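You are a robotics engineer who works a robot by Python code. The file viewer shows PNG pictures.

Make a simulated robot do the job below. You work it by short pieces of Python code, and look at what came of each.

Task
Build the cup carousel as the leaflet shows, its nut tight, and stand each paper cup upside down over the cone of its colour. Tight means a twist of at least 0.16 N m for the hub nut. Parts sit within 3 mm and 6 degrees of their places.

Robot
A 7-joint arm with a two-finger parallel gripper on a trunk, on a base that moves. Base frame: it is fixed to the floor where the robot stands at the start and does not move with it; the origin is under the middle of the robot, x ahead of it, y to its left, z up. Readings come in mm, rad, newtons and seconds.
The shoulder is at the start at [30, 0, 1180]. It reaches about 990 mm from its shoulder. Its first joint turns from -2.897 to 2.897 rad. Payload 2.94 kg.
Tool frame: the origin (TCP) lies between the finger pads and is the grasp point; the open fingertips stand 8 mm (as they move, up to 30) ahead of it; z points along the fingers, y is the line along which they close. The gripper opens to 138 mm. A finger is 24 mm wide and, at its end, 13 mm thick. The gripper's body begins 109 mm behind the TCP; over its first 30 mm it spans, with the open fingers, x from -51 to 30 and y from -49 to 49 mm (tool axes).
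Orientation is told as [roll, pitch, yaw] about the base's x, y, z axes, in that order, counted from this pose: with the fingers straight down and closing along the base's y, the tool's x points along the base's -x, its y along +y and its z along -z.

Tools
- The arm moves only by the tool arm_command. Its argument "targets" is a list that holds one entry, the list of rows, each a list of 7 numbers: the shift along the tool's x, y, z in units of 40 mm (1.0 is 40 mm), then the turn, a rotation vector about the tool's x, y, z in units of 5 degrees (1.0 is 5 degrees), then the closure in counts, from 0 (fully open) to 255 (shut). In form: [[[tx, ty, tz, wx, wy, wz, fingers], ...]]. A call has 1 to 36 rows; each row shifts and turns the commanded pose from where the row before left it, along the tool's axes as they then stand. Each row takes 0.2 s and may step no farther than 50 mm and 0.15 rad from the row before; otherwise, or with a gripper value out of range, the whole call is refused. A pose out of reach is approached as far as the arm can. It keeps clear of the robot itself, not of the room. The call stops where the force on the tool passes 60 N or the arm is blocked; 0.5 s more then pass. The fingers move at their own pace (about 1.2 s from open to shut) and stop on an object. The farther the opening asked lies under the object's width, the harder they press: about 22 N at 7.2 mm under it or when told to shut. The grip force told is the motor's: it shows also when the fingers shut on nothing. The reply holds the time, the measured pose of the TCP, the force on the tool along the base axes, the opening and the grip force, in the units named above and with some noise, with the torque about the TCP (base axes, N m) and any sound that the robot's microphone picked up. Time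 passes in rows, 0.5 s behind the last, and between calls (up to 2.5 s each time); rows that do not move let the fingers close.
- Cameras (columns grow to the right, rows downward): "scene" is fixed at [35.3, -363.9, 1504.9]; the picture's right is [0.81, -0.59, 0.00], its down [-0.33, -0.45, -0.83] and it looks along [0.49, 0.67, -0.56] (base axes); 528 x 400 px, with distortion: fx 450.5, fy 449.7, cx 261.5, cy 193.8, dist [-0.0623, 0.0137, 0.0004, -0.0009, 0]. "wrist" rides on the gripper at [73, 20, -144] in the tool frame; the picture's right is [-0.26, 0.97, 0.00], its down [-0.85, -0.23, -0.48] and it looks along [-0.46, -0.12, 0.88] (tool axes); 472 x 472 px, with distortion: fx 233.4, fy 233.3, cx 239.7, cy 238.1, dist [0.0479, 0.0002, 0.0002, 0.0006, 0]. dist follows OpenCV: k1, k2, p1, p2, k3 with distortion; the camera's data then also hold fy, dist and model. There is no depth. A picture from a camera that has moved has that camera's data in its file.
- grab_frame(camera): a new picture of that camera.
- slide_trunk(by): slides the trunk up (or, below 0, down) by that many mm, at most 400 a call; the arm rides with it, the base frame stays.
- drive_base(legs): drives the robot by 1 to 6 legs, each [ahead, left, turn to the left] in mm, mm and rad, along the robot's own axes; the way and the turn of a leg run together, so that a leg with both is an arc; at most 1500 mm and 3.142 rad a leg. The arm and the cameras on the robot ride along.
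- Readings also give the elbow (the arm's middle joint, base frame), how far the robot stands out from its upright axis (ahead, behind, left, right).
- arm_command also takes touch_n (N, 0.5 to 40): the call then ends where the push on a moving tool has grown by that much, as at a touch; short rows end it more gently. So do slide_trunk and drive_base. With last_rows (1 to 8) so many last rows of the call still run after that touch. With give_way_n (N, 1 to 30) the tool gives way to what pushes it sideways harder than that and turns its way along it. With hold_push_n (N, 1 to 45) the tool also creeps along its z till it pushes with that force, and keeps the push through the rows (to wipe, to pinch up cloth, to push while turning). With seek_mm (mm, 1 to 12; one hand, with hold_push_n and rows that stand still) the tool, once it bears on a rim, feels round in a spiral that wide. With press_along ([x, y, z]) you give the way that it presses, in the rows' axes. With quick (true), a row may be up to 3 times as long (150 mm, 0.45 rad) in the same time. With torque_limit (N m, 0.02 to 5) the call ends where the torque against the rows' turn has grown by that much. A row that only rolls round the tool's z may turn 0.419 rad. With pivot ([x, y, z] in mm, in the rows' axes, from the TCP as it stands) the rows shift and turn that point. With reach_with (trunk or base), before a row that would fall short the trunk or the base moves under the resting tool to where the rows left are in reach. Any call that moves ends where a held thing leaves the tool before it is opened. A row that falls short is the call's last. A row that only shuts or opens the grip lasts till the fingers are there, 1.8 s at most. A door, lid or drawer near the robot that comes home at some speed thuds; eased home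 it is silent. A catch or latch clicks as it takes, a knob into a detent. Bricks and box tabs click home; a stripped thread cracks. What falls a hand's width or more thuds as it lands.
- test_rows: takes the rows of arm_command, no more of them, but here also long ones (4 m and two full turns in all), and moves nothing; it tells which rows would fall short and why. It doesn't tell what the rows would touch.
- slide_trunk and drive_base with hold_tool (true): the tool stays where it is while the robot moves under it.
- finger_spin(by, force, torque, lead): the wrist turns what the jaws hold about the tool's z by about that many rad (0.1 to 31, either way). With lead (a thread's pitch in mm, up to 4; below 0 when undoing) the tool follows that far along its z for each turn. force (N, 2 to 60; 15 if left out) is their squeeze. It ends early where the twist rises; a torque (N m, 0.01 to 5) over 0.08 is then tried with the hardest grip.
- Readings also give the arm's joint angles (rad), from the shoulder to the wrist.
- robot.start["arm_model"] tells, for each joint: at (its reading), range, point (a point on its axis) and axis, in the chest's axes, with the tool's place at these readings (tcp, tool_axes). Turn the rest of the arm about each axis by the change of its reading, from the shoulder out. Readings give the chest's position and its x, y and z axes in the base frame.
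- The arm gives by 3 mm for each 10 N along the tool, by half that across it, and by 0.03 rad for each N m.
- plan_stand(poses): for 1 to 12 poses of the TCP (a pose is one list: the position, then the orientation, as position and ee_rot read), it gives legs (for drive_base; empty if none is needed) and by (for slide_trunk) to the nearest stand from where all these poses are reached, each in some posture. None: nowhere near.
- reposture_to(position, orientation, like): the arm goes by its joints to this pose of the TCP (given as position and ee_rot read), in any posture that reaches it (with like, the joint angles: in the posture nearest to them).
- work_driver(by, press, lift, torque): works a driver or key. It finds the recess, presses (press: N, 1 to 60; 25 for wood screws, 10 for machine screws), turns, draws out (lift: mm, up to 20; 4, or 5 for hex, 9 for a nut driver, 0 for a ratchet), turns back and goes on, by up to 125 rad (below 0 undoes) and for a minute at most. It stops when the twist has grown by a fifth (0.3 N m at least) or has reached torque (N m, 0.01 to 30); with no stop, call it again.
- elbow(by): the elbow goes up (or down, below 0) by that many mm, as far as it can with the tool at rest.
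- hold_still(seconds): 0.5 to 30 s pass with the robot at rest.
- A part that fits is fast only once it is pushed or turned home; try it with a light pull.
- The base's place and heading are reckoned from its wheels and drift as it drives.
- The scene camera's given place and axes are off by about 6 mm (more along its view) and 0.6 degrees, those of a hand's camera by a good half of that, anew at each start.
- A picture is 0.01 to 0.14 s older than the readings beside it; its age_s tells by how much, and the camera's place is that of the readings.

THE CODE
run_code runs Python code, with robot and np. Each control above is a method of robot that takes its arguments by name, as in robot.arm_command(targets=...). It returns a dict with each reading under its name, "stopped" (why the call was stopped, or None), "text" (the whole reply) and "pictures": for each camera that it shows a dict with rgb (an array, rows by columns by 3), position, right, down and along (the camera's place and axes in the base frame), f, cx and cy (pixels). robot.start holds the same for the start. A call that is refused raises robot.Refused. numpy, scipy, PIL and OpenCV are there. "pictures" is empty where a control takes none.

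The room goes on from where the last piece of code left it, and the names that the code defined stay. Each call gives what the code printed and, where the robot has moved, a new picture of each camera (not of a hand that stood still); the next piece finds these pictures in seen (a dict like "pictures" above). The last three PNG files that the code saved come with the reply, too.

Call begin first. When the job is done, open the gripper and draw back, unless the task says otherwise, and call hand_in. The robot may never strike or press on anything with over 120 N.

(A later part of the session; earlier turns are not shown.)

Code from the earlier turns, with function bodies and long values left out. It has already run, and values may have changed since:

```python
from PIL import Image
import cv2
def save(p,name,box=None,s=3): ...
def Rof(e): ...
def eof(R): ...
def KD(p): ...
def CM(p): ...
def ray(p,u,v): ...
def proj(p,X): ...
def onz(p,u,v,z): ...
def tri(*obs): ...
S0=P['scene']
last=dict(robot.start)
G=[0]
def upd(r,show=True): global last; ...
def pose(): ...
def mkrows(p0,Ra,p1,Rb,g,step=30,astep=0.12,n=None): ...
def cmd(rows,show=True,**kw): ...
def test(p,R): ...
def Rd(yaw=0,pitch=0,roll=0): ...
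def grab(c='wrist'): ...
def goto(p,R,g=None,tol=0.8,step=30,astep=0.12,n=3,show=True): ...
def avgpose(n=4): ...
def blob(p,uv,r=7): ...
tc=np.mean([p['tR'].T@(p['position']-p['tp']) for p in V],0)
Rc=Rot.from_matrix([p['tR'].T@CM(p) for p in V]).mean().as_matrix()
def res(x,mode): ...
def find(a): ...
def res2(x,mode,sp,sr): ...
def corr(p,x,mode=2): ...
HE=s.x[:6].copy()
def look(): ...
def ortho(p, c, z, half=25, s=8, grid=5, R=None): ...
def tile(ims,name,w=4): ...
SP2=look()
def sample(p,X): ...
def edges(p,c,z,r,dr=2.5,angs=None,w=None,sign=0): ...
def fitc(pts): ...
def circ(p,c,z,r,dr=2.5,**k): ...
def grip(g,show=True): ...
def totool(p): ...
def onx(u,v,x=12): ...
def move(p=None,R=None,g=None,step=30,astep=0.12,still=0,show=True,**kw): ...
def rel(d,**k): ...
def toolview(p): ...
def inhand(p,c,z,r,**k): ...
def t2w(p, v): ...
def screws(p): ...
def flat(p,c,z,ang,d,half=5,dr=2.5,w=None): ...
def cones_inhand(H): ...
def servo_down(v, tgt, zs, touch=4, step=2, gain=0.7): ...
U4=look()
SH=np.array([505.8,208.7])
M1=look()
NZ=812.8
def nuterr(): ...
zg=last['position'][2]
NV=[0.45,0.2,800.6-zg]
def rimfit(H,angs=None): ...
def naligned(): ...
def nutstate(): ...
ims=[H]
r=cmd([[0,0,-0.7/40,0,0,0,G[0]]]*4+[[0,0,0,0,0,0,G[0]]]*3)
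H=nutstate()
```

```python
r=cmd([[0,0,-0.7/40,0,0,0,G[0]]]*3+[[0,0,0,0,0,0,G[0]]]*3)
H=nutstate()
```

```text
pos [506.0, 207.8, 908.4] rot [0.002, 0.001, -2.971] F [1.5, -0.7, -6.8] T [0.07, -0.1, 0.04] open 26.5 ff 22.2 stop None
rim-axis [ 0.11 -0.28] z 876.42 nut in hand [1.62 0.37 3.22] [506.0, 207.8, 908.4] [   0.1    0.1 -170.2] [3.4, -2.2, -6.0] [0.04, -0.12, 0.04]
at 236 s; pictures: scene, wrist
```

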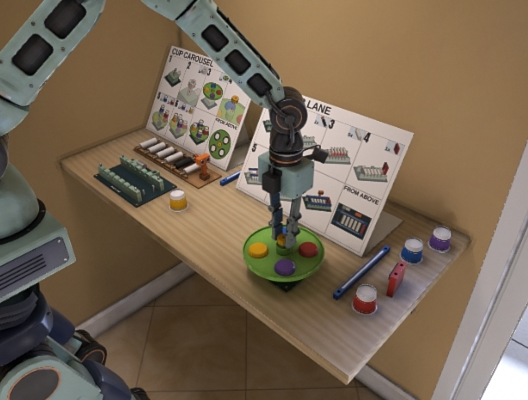

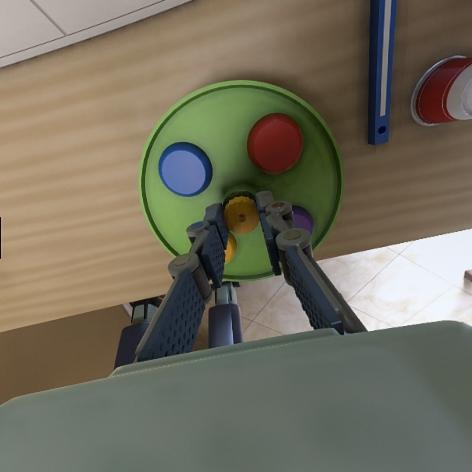

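```python
r=cmd([[0,0,0.7/40,0,0,0,G[0]]]*3+[[0,0,0,0,0,0,G[0]]]*2)
grip(180)
r=cmd([[0,0,0,0,0,-4,G[0]]]*9+[[0,0,0,0,0,0,G[0]]])
NV=[0.0,0.3,800.6-zg]
for i in range(5):
    e,z,H=naligned()
    if np.linalg.norm(e)<0.45 and abs(z-877)<0.8: break
    move(pose()[0]+[*(0.6*e),0.6*(877-z)],Rd(10),still=1,show=False)
H=nutstate()
```

```text
pos [505.9, 207.8, 908.4] rot [0.002, 0.003, -2.971] F [3.7, -0.5, -0.2] T [0.09, -0.04, 0.01] open 26.3 ff 22.6 stop None
pos [505.9, 207.8, 908.3] rot [0.002, 0.004, -2.971] F [0.0, 0.0, 0.1] T [0.0, 0.0, -0.02] open 40.6 ff 0.2 stop None
pos [505.3, 208.5, 911.5] rot [-0.002, 0.002, 0.177] F [-0.1, -0.7, 0.0] T [0.03, 0.04, -0.01] open 40.6 ff 0.1 stop None
err [0.99 0.17] nut bottom z 877.8 [505.4, 208.4, 911.5] [0.0, 0.001, 0.174] [-0.1, 0.4, 0.6]
err [1.06 0.11] nut bottom z 876.8 [505.3, 208.8, 910.8] [0.0, 0.001, 0.172] [0.2, -0.2, -0.3]
err [-0.33 -0.12] nut bottom z 876.8 [504.9, 208.4, 909.5] [0.0, 0.001, 0.172] [0.1, 0.1, -0.2]
rim-axis [-0.34 -0.12] z 876.86 nut in hand [-0.03 -0.32  3.26] [504.9, 208.4, 909.5] [0.  0.1 9.9] [0.4, -0.9, 0.8] [-0.01, 0.0, -0.03]
at 244 s; pictures: scene, wrist
```

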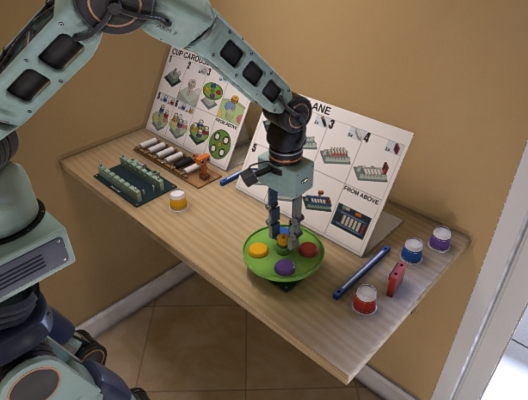

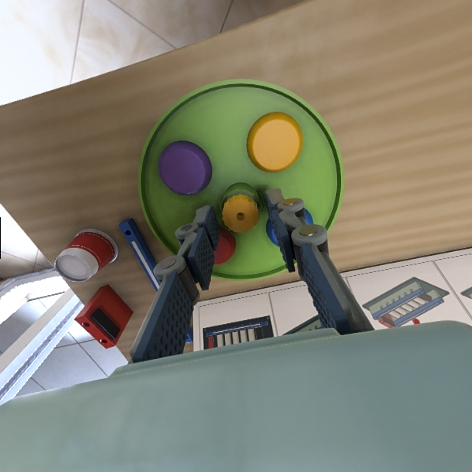

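```python
r=upd(robot.finger_spin(by=12.5,force=15,torque=0.22,lead=1.0));print(r['text'][:900])
H=nutstate()
save(H,'a.png',(190,150,290,250),8)
```

```text
pos [506.3, 208.4, 905.6] rot [-0.005, -0.006, -2.905] F [0.1, 0.9, -0.2] T [-0.03, -0.02, -0.05] open 40.6 ff 0.1 stop None
t: 279.6
position: [506.3, 208.4, 905.6]
ee_rot: [-0.005, -0.006, -2.905]
wrist_force: [0.1, 0.9, -0.2]
mean force: [0.01, -0.12, -0.04]
ft_torque: [-0.03, -0.02, -0.05]
opening: 40.6
finger_force: 0.1
joint angles: [0.171, 0.819, -0.565, 1.703, 0.574, 0.801, 2.086]
elbow: [313.6, 391.5, 1404.4]
trunk travel left (down, up): [-400.0, 53.0]
robot x, y, heading: [1.5, 401.1, 0.188]
stands out: [562.0, 283.0, 298.0, 337.0]
chest position: [-2.0, 400.6, 1180.8]
chest axes: [[0.9826, 0.1856, 0.0], [-0.1856, 0.9826, 0.0], [0.0, 0.0, 1.0]]
fingers rolled: 12.497
strokes: 5
rim-axis [ 0.84 -0.01] z 874.91 nut in hand [0.44 0.28 3.27] [506.3, 208.4, 905.6] [  -0.3   -0.3 -166.4] [-0.3, -0.8, 0.0] [0.0, 0.02, 0.01]
at 280 s; pictures: scene, wrist, a.png
```

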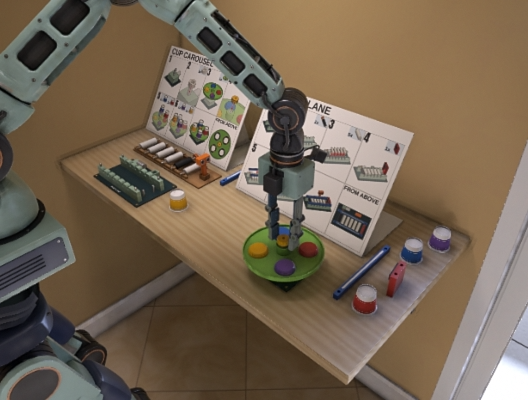

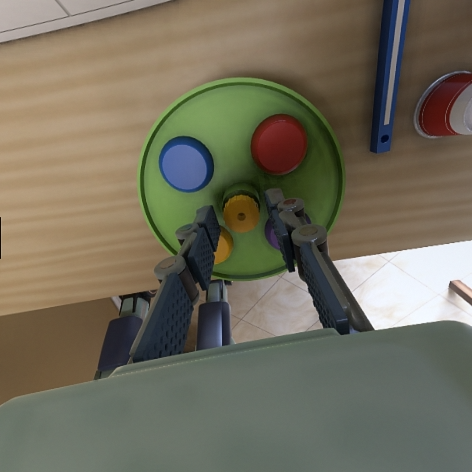

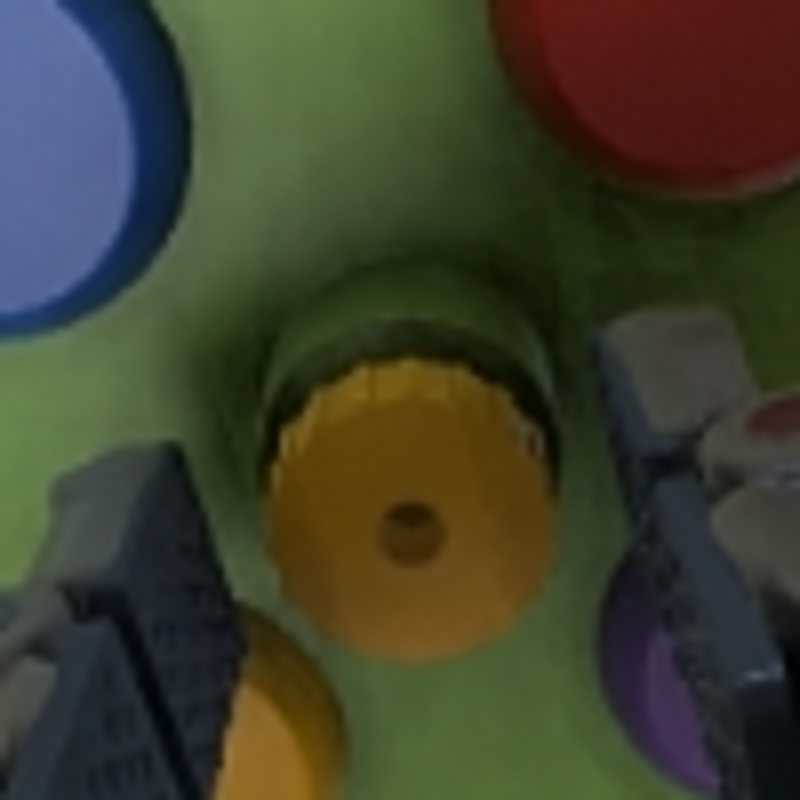

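```python
r=upd(robot.finger_spin(by=31,force=15,torque=0.22,lead=1.0));print(r['text'])
H=nutstate()
save(H,'a.png',(190,150,290,250),8)
```

```text
pos [506.4, 208.4, 906.7] rot [-0.012, -0.003, -2.45] F [0.3, -0.2, 0.5] T [0.0, 0.01, -0.02] open 39.5 ff 0.0 stop the twist at the wrist rose to the torque asked for
t: 321.7
position: [506.4, 208.4, 906.7]
ee_rot: [-0.012, -0.003, -2.45]
wrist_force: [0.3, -0.2, 0.5]
mean force: [-0.2, 0.21, 0.21]
ft_torque: [0.0, 0.01, -0.02]
opening: 39.5
finger_force: 0.0
joint angles: [0.194, 0.815, -0.536, 1.695, 0.55, 0.801, 1.648]
elbow: [309.9, 384.7, 1406.5]
trunk travel left (down, up): [-400.0, 54.0]
robot x, y, heading: [1.5, 401.1, 0.188]
stands out: [558.0, 283.0, 298.0, 341.0]
chest position: [-2.0, 400.6, 1180.8]
chest axes: [[0.9826, 0.1856, 0.0], [-0.1856, 0.9826, 0.0], [0.0, 0.0, 1.0]]
fingers rolled: 9.809
strokes: 5
stopped: the twist at the wrist rose to the torque asked for
rim-axis [ 0.64 -0.1 ] z 873.95 nut in hand [0.49 0.25 3.25] [506.4, 208.4, 906.6] [  -0.7   -0.2 -140.4] [0.4, 0.0, -0.1] [-0.02, -0.01, 0.03]
at 322 s; pictures: scene, wrist, a.png
```

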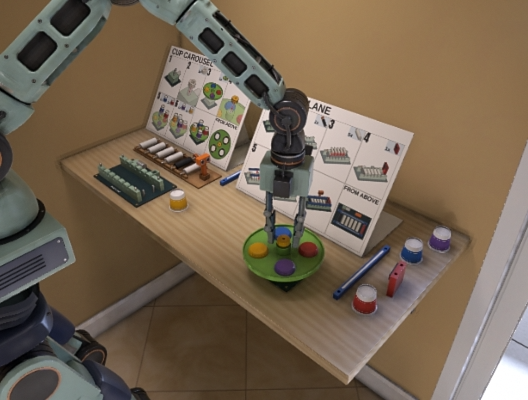

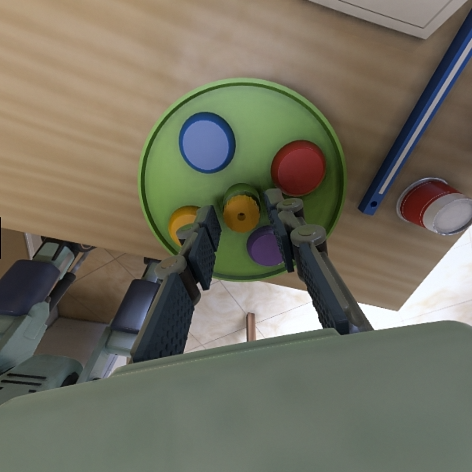

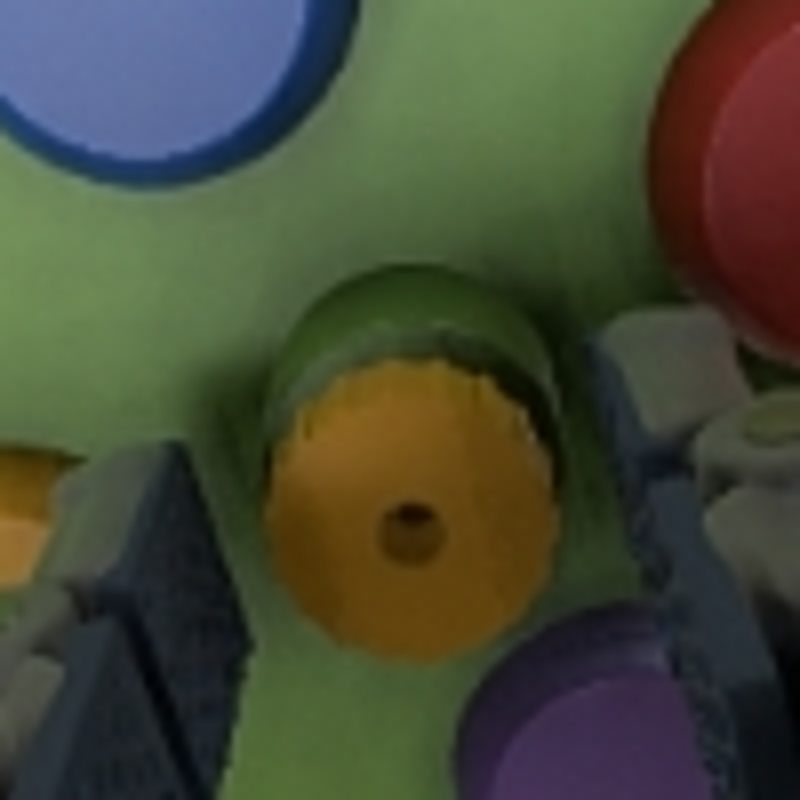

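```python
def meanT(n=6):
    T=[];Fs=[]
    for i in range(n):
        r=robot.hold_still(seconds=0.5);T.append(r['ft_torque']);Fs.append(r['wrist_force'])
    upd(r,False);return np.mean(T,0),np.mean(Fs,0)
T0,F0=meanT(10);print('zero',T0.round(3),F0.round(1))
grip(197);grip(230)
T,Fm=meanT();print((T-T0).round(3),Fm.round(1),np.degrees(last['ee_rot'][2]))
Ha=look()
for i in range(16):
    if (T-T0)[2]>0.19: break
    r=cmd([[0,0,0,0,0,0.06,G[0]]]+[[0,0,0,0,0,0,G[0]]],show=False)
    T,Fm=meanT();print((T-T0).round(3),Fm.round(1),np.degrees(last['ee_rot'][2]).round(2),r['stopped'])
print(r['text'])
Hb=look()
tile([cv2.resize(h['rgb'][175:255,200:280],None,fx=8,fy=8,interpolation=cv2.INTER_CUBIC) for h in (Ha,Hb)],'a.png',2)
```

```text
zero [-0.008  0.005 -0.002] [ 0.4  0.  -0.1]
pos [506.4, 208.4, 906.6] rot [-0.012, -0.003, -2.45] F [0.6, -0.3, -0.1] T [0.0, 0.02, -0.02] open 31.7 ff 0.1 stop None
pos [506.4, 208.4, 906.6] rot [-0.012, -0.003, -2.452] F [-1.2, -1.7, -0.7] T [0.02, 0.02, -0.03] open 26.0 ff 21.7 stop None
[ 0.003 -0.008  0.004] [ 0.3  0.2 -0.1] -140.48925136607787
[-0.019 -0.045  0.077] [-0.2  0.1 -0.1] -140.83 None
[-0.03  -0.043  0.047] [-0.2 -0.   0.1] -140.83 None
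[-0.027 -0.043  0.104] [-0.4  0.   0.2] -141.29 None
[ 0.005 -0.015  0.114] [-0.3 -0.4 -0.3] -141.69 None
[ 0.018 -0.017  0.13 ] [-0.2 -0.3  0. ] -141.98 None
[ 0.043 -0.013  0.17 ] [-0.2 -0.1  0. ] -142.32 None
[0.02  0.017 0.185] [ 0.2 -0.1  0. ] -142.67 None
[ 0.033 -0.005  0.175] [ 0.1 -0.3  0.1] -142.84 None
[-0.034 -0.033  0.154] [0.3 0.2 2.3] -143.18 None
[-0.049 -0.052  0.092] [-0.4 -0.1  0. ] -143.3 None
[ 0.026 -0.017  0.239] [-0.3 -0.2  0.2] -143.58 None
t: 368.1
position: [506.4, 208.4, 906.7]
ee_rot: [-0.015, -0.004, -2.504]
wrist_force: [0.0, -0.6, -0.4]
ft_torque: [0.04, -0.01, 0.31]
opening: 26.4
finger_force: 21.8
joint angles: [0.185, 0.819, -0.548, 1.696, 0.562, 0.805, 1.693]
elbow: [309.6, 389.4, 1404.5]
joints allow a turn about the tool's z of: [1.571, -5.934]
trunk travel left (down, up): [-400.0, 54.0]
robot x, y, heading: [1.5, 401.1, 0.188]
stands out: [559.0, 283.0, 298.0, 341.0]
chest position: [-2.0, 400.6, 1180.8]
chest axes: [[0.9826, 0.1856, 0.0], [-0.1856, 0.9826, 0.0], [0.0, 0.0, 1.0]]
at 372 s; pictures: scene, wrist, a.png
```

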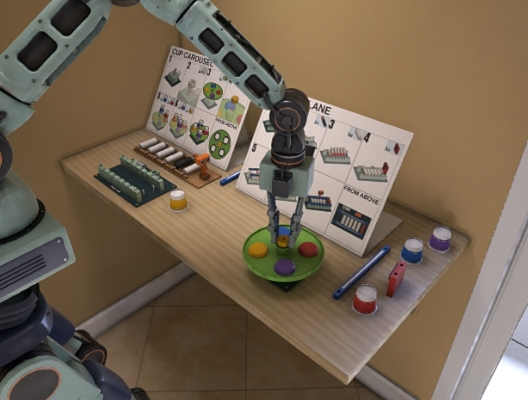

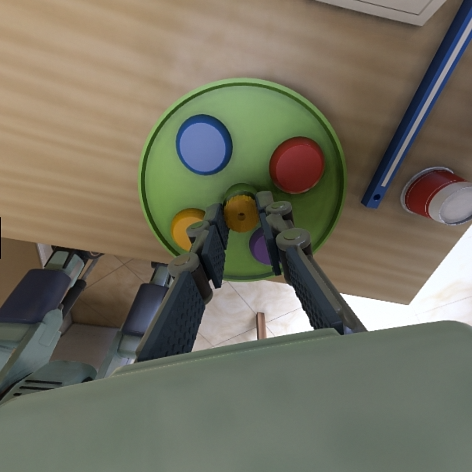

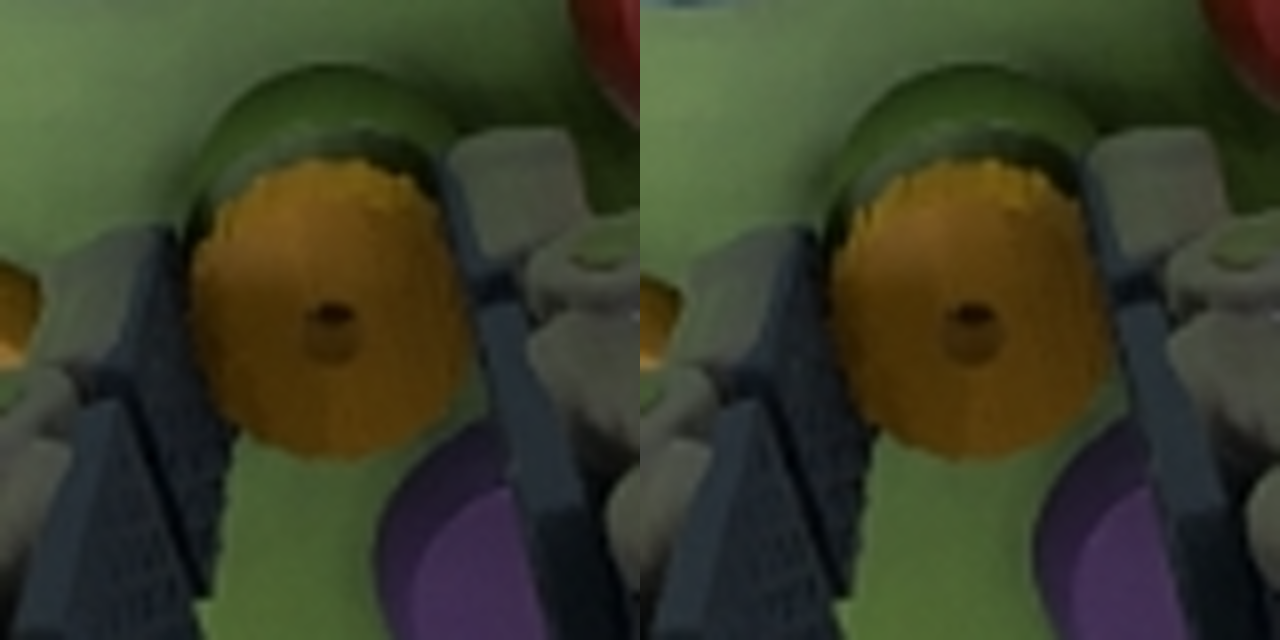

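```python
T,Fm=meanT(6);print((T-T0).round(3))
grip(175)
rel([0,0,50],step=12)
goto([505,209,960],Rd(-60),astep=0.14)
goto([505,209,960],Rd(10),astep=0.14)
print(last['joint angles'])
goto([450,200,930],Rd(10,-40))
Hs=look(); save(Hs,'a.png',(170,110,330,270),6)
```

```text
[ 0.015 -0.003  0.107]
pos [506.4, 208.4, 906.7] rot [-0.013, -0.004, -2.516] F [0.4, 0.1, -0.4] T [0.03, 0.03, 0.01] open 43.6 ff 0.2 stop None
pos [507.3, 205.9, 957.3] rot [-0.013, -0.004, -2.516] F [0.1, 0.2, 0.1] T [0.0, -0.01, 0.0] open 43.6 ff 0.1 stop None
pos [503.7, 207.0, 958.8] rot [-0.003, 0.0, -1.055] F [0.3, 0.7, 0.0] T [0.01, 0.0, 0.0] open 43.6 ff 0.0 stop None
pos [504.2, 206.9, 960.7] rot [-0.001, -0.003, 0.172] F [0.3, 0.7, 0.5] T [0.03, 0.03, 0.01] open 43.6 ff 0.1 stop None
[0.595, 0.628, 0.023, 1.71, -0.019, 0.799, -0.548]
pos [450.7, 198.8, 928.7] rot [0.004, -0.702, 0.175] F [-0.6, -0.3, -0.4] T [-0.04, 0.02, 0.0] open 43.6 ff 0.1 stop None
at 390 s; pictures: scene, wrist, a.png
```

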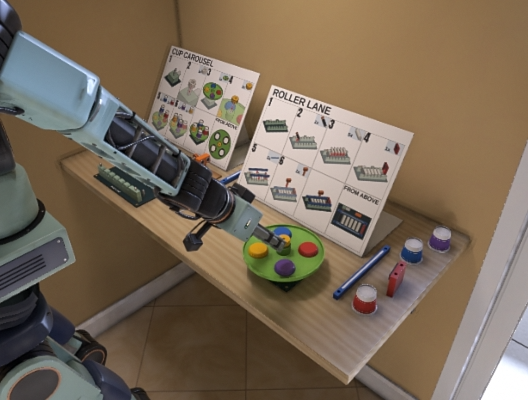

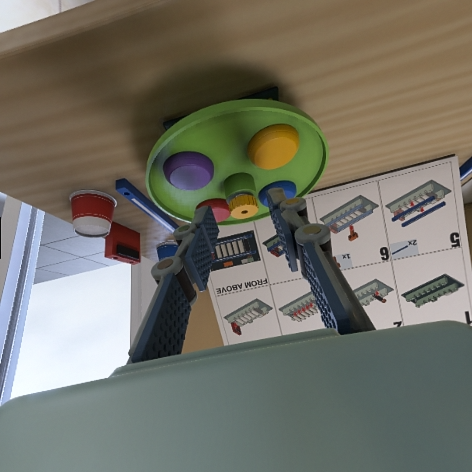

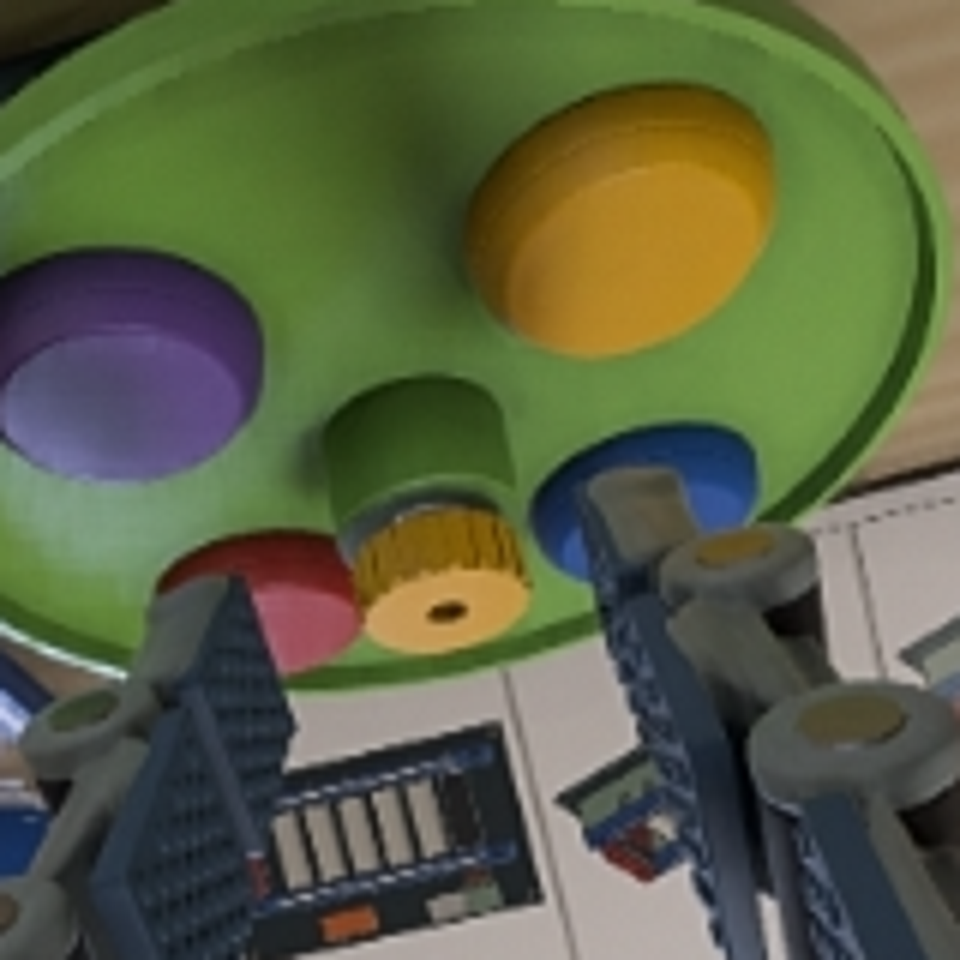

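```python
def campose(cpos,yaw,pitch):
    R=Rd(yaw,pitch); return np.array(cpos)-R@(tc+Rc@HE[:3]),R
yaw=40
cp=[505.8-135*np.cos(np.radians(yaw)),208.7-135*np.sin(np.radians(yaw)),884]
p,R=campose(cp,yaw,-80);print(p)
move([450,200,1000],Rd(10,-40))
print(test(p+[-30,-25,60],R))
```

```text
[531.82536462 207.82622078 926.48610969]
pos [450.0, 197.3, 1000.5] rot [-0.002, -0.693, 0.174] F [0.5, -0.3, -0.7] T [-0.02, -0.02, 0.01] open 43.6 ff 0.1 stop None
every row is in reach
at 391 s; pictures: scene, wrist
```

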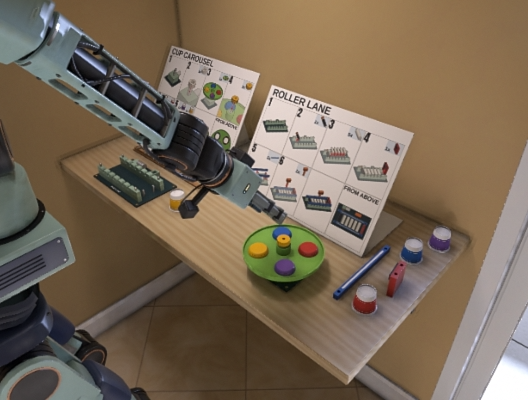

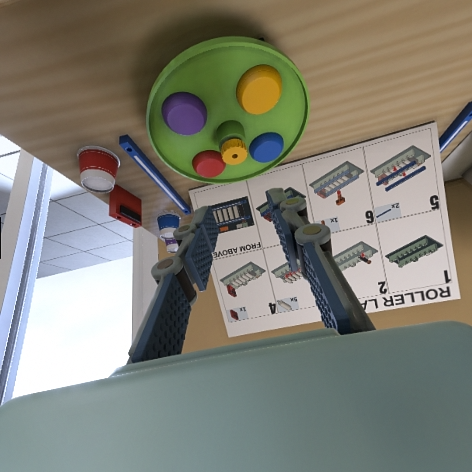

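```python
p,R=campose(cp,yaw,-85);print(p)
move(p+[-30,-25,60],R,astep=0.08)
print(last['joint angles'],last['elbow'])
move(p+[-15,-12,15],R,step=10,touch_n=4)
move(p,R,step=6,touch_n=4)
Hs=look();print(Hs['position']); uv=proj(Hs,[*SH,872])[0].astype(int)
save(Hs,'a.png',(uv[0]-55,uv[1]-55,uv[0]+55,uv[1]+55),9)
for z in (850,872,874,886): print(z,proj(Hs,[*SH,z])[0].round(1))
```

```text
[528.53876457 205.06843588 939.77909903]
pos [497.8, 182.5, 999.2] rot [-0.01, -1.485, 0.707] F [0.6, 0.2, 0.2] T [-0.01, 0.03, 0.0] open 43.6 ff 0.0 stop None
[2.051, 1.703, 1.26, 1.773, -0.026, 0.75, -1.883] [-45.9, 54.6, 1121.9]
pos [514.9, 192.5, 953.3] rot [-0.005, -1.489, 0.703] F [-0.7, 0.6, 0.2] T [-0.02, 0.01, -0.05] open 43.6 ff 0.1 stop None
pos [527.7, 205.3, 941.5] rot [-0.037, -1.479, 0.733] F [1.0, 0.0, -0.5] T [0.03, 0.03, -0.02] open 43.6 ff 0.0 stop None
[401.43434142 121.91330029 885.90919184]
850 [224.9  52.4]
872 [237.3 106.6]
874 [238.3 111.1]
886 [244.2 136.4]
at 398 s; pictures: scene, wrist, a.png
```

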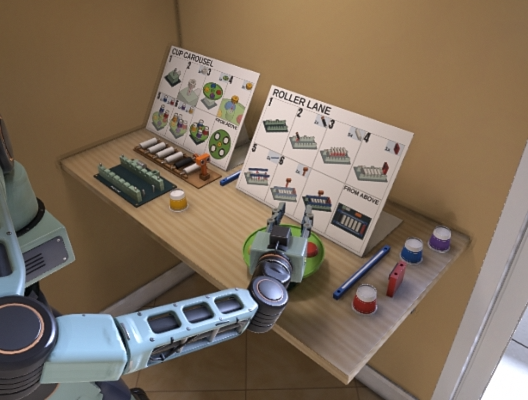

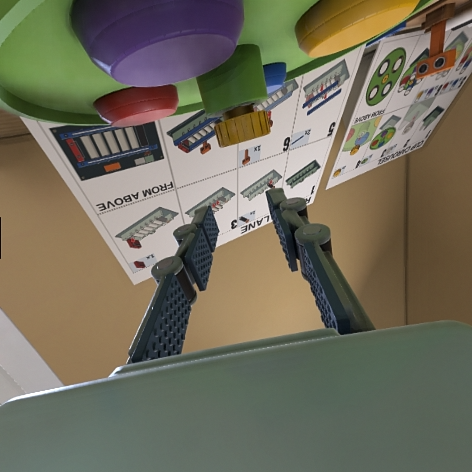

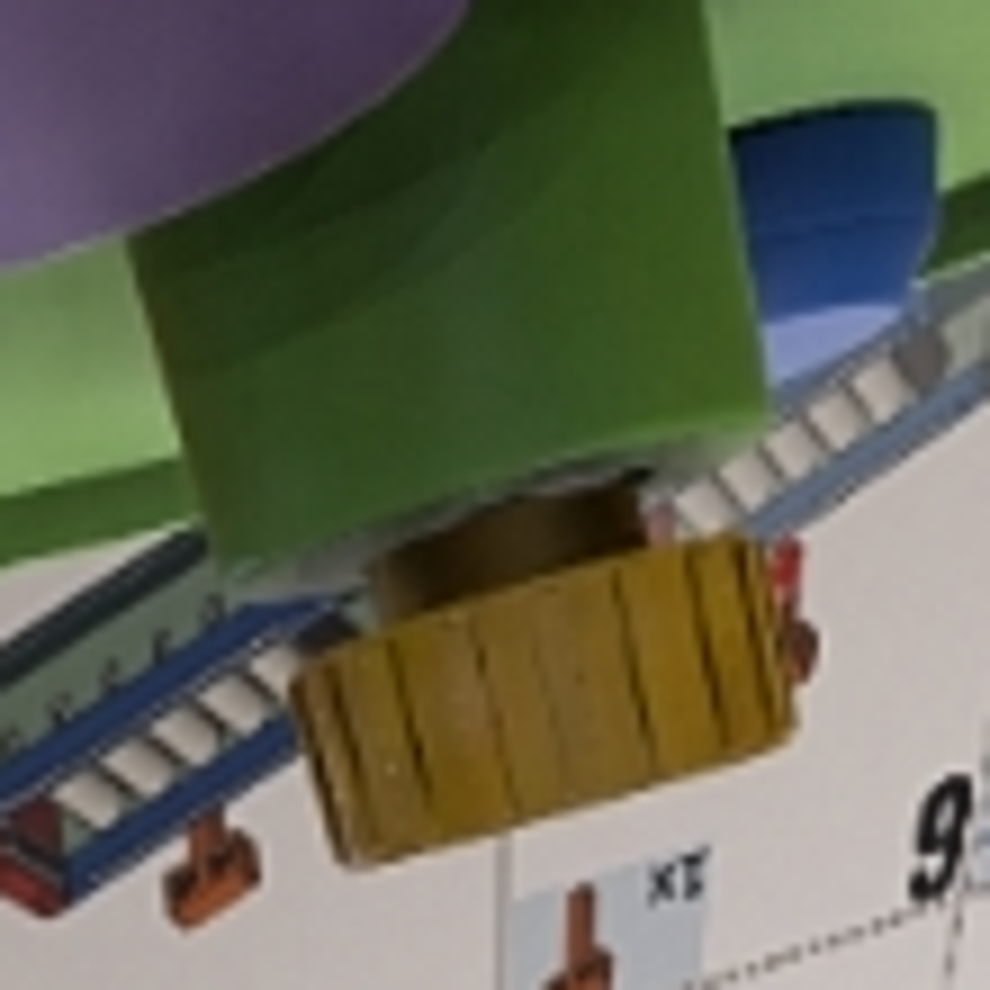

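```python
KNOWN=set(robot.start.keys())|{'mean force',"joints allow a turn about the tool's z of"}
def upd(r,show=True):
    global last
    last=r
    ex={k:v for k,v in r.items() if k not in KNOWN}
    if ex: print('EXTRA',ex)
    for l in r['text'].split('\n'):
        if any(w in l.lower() for w in('sound','heard','thud','crack','click','microphone')): print('SOUND',l)
    if show: print('pos',r['position'],'rot',r['ee_rot'],'F',r['wrist_force'],'T',r['ft_torque'],'open',r['opening'],'ff',r['finger_force'],'stop',r['stopped'])
    return r
move(p+[-30,-25,60],R,step=12)
move([480,200,1000],Rd(10,-30),astep=0.08)
goto([505.5,208.7,950],Rd(10),g=180)
for zt in (890,878,874,874,874,874):
    e,z,H=naligned()
    if np.linalg.norm(e)<0.5 and abs(z-874)<0.8: break
    r=move(pose()[0]+[*(0.6*e),zt-z],Rd(10),step=5,touch_n=4,show=False)
    if r['stopped']:break
Hc=nutstate();print(last['joint angles'])
```

```text
pos [498.1, 179.9, 1000.6] rot [0.005, -1.484, 0.703] F [-0.1, 0.4, -0.4] T [-0.01, -0.01, 0.0] open 43.6 ff 0.0 stop None
pos [479.3, 200.5, 998.3] rot [0.004, -0.526, 0.165] F [-0.1, 0.0, -0.2] T [0.04, -0.02, 0.0] open 43.6 ff 0.1 stop None
pos [506.9, 208.8, 949.3] rot [-0.003, 0.0, 0.175] F [0.1, 0.2, 0.0] T [-0.01, 0.03, -0.02] open 40.5 ff 0.0 stop None
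err [-1.21 -1.04] nut bottom z 916.2 [506.8, 209.0, 949.3] [-0.003, 0.0, 0.175] [-0.7, -0.4, 0.7]
err [-0.56 -0.76] nut bottom z 890.0 [506.2, 209.6, 922.8] [0.006, -0.006, 0.174] [0.7, -0.9, -0.2]
err [-0.45 -0.65] nut bottom z 878.7 [506.3, 209.6, 911.5] [-0.003, 0.0, 0.173] [-1.0, -0.4, -0.4]
err [0.26 0.08] nut bottom z 874.1 [506.6, 208.1, 906.4] [-0.003, 0.0, 0.173] [-0.2, -0.6, -0.5]
rim-axis [0.18 0.16] z 874.26 nut in hand [0.24 0.04 3.25] [506.7, 208.1, 906.4] [-0.2  0.   9.9] [0.2, 0.0, -0.4] [-0.01, 0.03, 0.01]
[0.698, 0.74, 0.161, 1.714, -0.171, 0.7, -0.433]
at 412 s; pictures: scene, wrist
```

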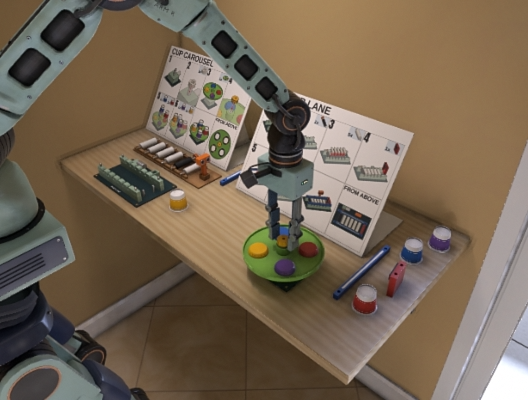

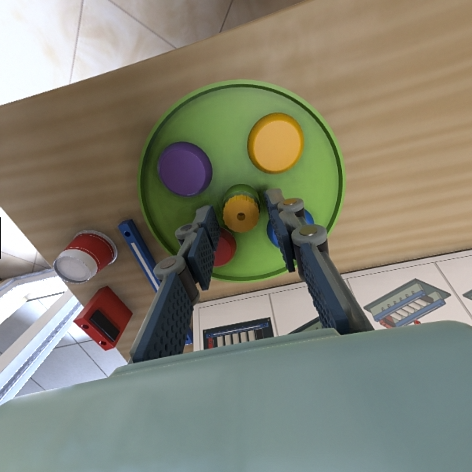

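```python
r=upd(robot.finger_spin(by=1.0,force=20,torque=0.22,lead=1.0));print(r['text'][-200:])
Hd=nutstate()
ims=[np.clip(ortho(h,circ(h,SH,886.5,3.2,dr=2,w=(1,0,0)),886.5,20,14,grid=0)*1.5,0,255).astype(np.uint8) for h in (Hc,Hd)]
tile(ims,'a.png',2)
```

```text
EXTRA {'fingers rolled': 0.017, 'strokes': 2}
pos [507.2, 207.9, 906.4] rot [-0.003, 0.002, 0.136] F [0.1, 0.8, 1.1] T [-0.01, 0.0, 0.0] open 39.7 ff 0.0 stop the twist at the wrist rose to the torque asked for
sition: [-1.2, 400.3, 1182.8]
chest axes: [[0.9826, 0.1856, 0.0], [-0.1856, 0.9826, 0.0], [0.0, 0.0, 1.0]]
fingers rolled: 0.017
strokes: 2
stopped: the twist at the wrist rose to the torque asked for
rim-axis [-0.38  0.39] z 874.27 nut in hand [-0.24  0.32  3.27] [507.2, 207.9, 906.4] [-0.2  0.1  7.8] [-0.2, 0.6, -0.7] [-0.02, -0.03, 0.02]
at 422 s; pictures: scene, wrist, a.png
```

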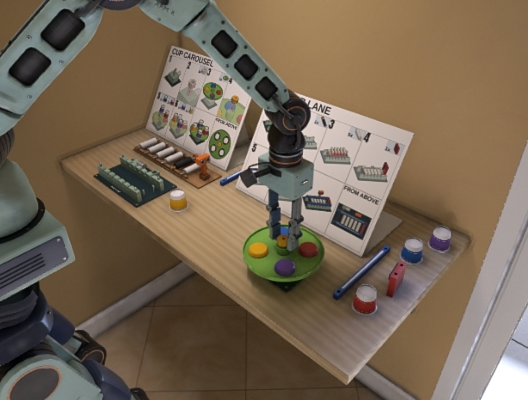

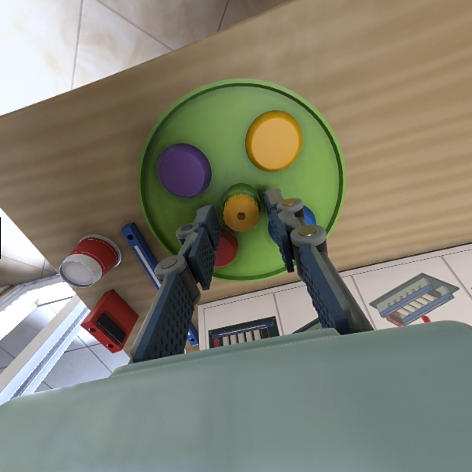

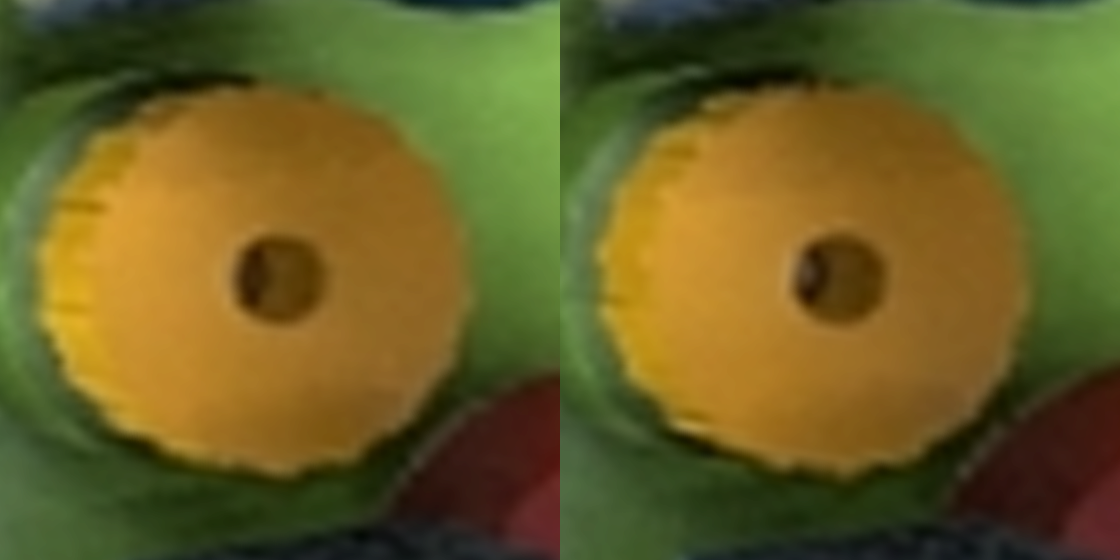

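```python
rel([0,0,80],step=15)
goto([600,120,1000],Rd(10,-10));C1=look()
for n,a,z in [('tab FR',(1043,1130),800),('tab BR',(1412,718),800),('ycup',(536,615),800),('rcup',(1095,920),800),('bcup',(1235,772),800),('pcup',(1319,735),800),('leaf2 R',(1087,770),800),('leaf2 back',(1208,663),800),('redblock',(1170,890),800)]:
    print(n,onz(S0,a[0]/3,a[1]/3,z).round())
print('corner',onz(SP2,66,85,800.5),onz(SP2,300,2,800.5),onz(M1,0,0,800.5))
print(tri((S0,1240/3,402/3),(Hs,136,285)))
Image.fromarray(ortho(C1,(680,100),800.5,300,2,grid=50)).save('a.png')
```

```text
pos [505.9, 208.9, 986.6] rot [-0.003, 0.002, 0.136] F [0.2, 0.1, -0.3] T [-0.02, 0.01, 0.01] open 39.7 ff 0.1 stop None
pos [600.0, 121.9, 1000.3] rot [0.001, -0.177, 0.171] F [-0.2, -0.1, 0.0] T [-0.01, -0.03, 0.05] open 39.7 ff 0.1 stop None
tab FR [431. -79. 800.]
tab BR [942.   8. 800.]
ycup [434. 558. 800.]
rcup [574.  15. 800.]
bcup [772.  54. 800.]
pcup [862.  41. 800.]
leaf2 R [681. 124. 800.]
leaf2 back [865. 156. 800.]
redblock [637.   3. 800.]
corner [429.18074156 -68.74846581 800.5       ] [394.19297457 128.21078117 800.5       ] [223.27672366 736.65267995 800.5       ]
(array([ 818.9,  151.7, 1066.4]), [3.5, 3.5])
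at 427 s; pictures: scene, wrist, a.png
```

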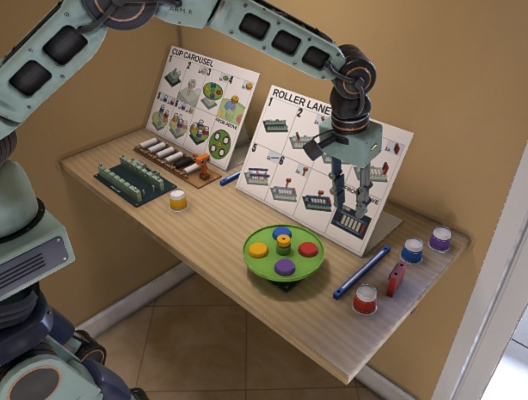

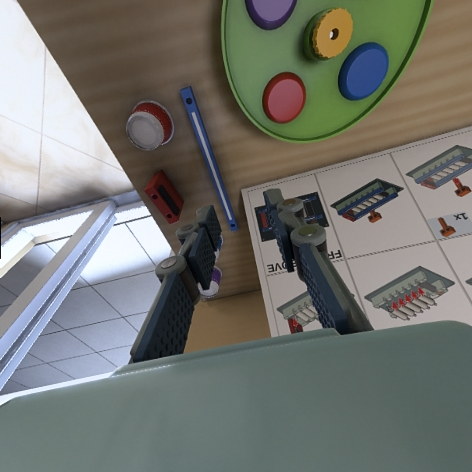

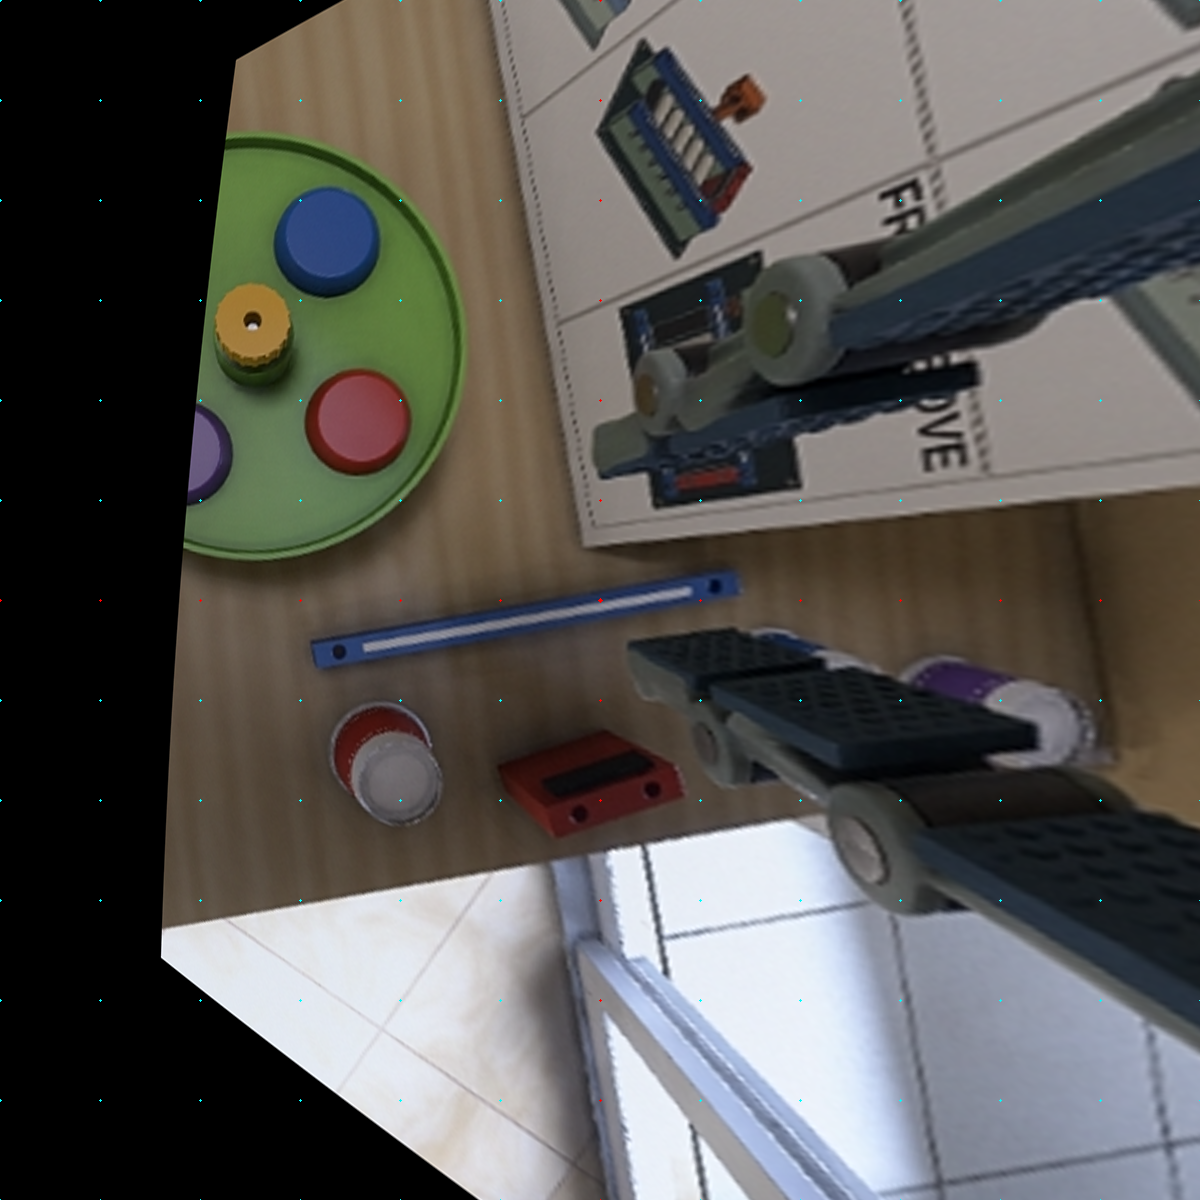

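```python
print(onz(U4,52,296,0),onz(U4,8,181,0),onz(U4,58,385,0),onz(Hd,0,0,0))
move([350,330,1030],Rd(10))
r=upd(robot.drive_base(legs=[[8,-410,0]]));print(r['robot x, y, heading'],r['joint angles'],r['stands out'])
```

```text
[-307.2202216  -945.20561812    0.        ] [-422.92737871 -279.38314781    0.        ] [ -326.98955696 -1843.02777372     0.        ] [  66.31589883 -494.2694306     0.        ]
pos [349.7, 328.5, 1033.8] rot [0.002, 0.001, 0.176] F [-0.1, -0.3, -0.2] T [0.0, -0.01, 0.01] open 39.7 ff 0.1 stop None
pos [431.5, -69.9, 1034.3] rot [0.005, 0.002, 0.162] F [-0.5, 0.2, 0.1] T [-0.02, -0.02, -0.01] open 39.7 ff 0.0 stop None
[78.9, 3.5, 0.169] [0.67, 0.096, 0.257, 2.293, -0.03, 0.759, -0.384] [384.0, 283.0, 298.0, 283.0]
at 434 s; pictures: scene, wrist
```

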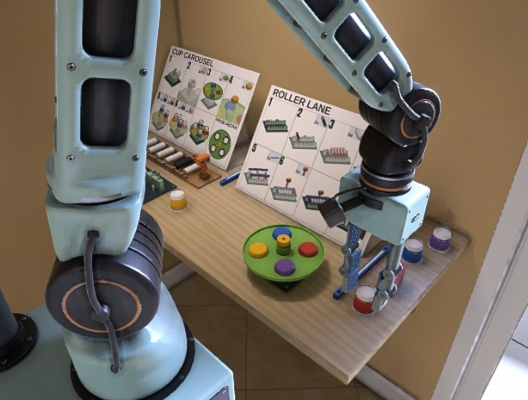

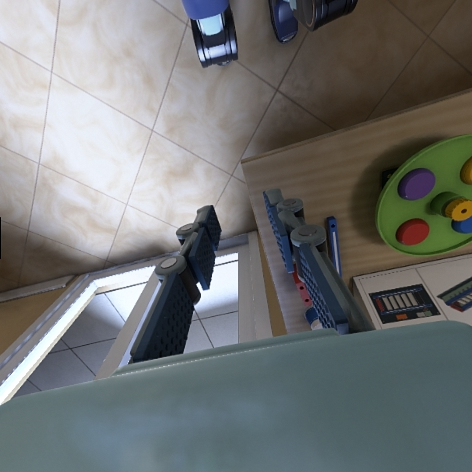

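```python
grip(120)
goto([560,200,990],Rd(10));D1=look()
nc=circ(D1,SH,886.5,3.2,dr=2.5,w=(1,0,0));print(nc)
save(D1,'a.png',(100,20,380,300),4)
goto([590,25,930],Rd(10));R1=look()
goto([640,20,950],Rd(10));R2=look()
save(R1,'b.png',(120,60,360,300),4)
```

```text
pos [431.5, -70.3, 1034.2] rot [0.005, 0.002, 0.162] F [-0.8, -0.1, -0.4] T [-0.01, 0.01, 0.0] open 72.4 ff 0.0 stop None
pos [557.9, 198.9, 987.9] rot [0.003, -0.004, 0.173] F [-0.9, -0.3, 0.4] T [0.01, 0.0, -0.01] open 72.4 ff 0.0 stop None
[506.07 209.1    1.86   0.12]
pos [591.3, 24.9, 930.7] rot [0.003, 0.01, 0.174] F [-0.3, 0.0, -0.3] T [0.01, 0.0, 0.04] open 72.4 ff 0.2 stop None
pos [639.6, 19.4, 947.9] rot [-0.001, -0.001, 0.169] F [0.6, 0.7, 0.0] T [0.01, 0.0, -0.02] open 72.4 ff 0.0 stop None
at 447 s; pictures: scene, wrist, a.png, b.png
```

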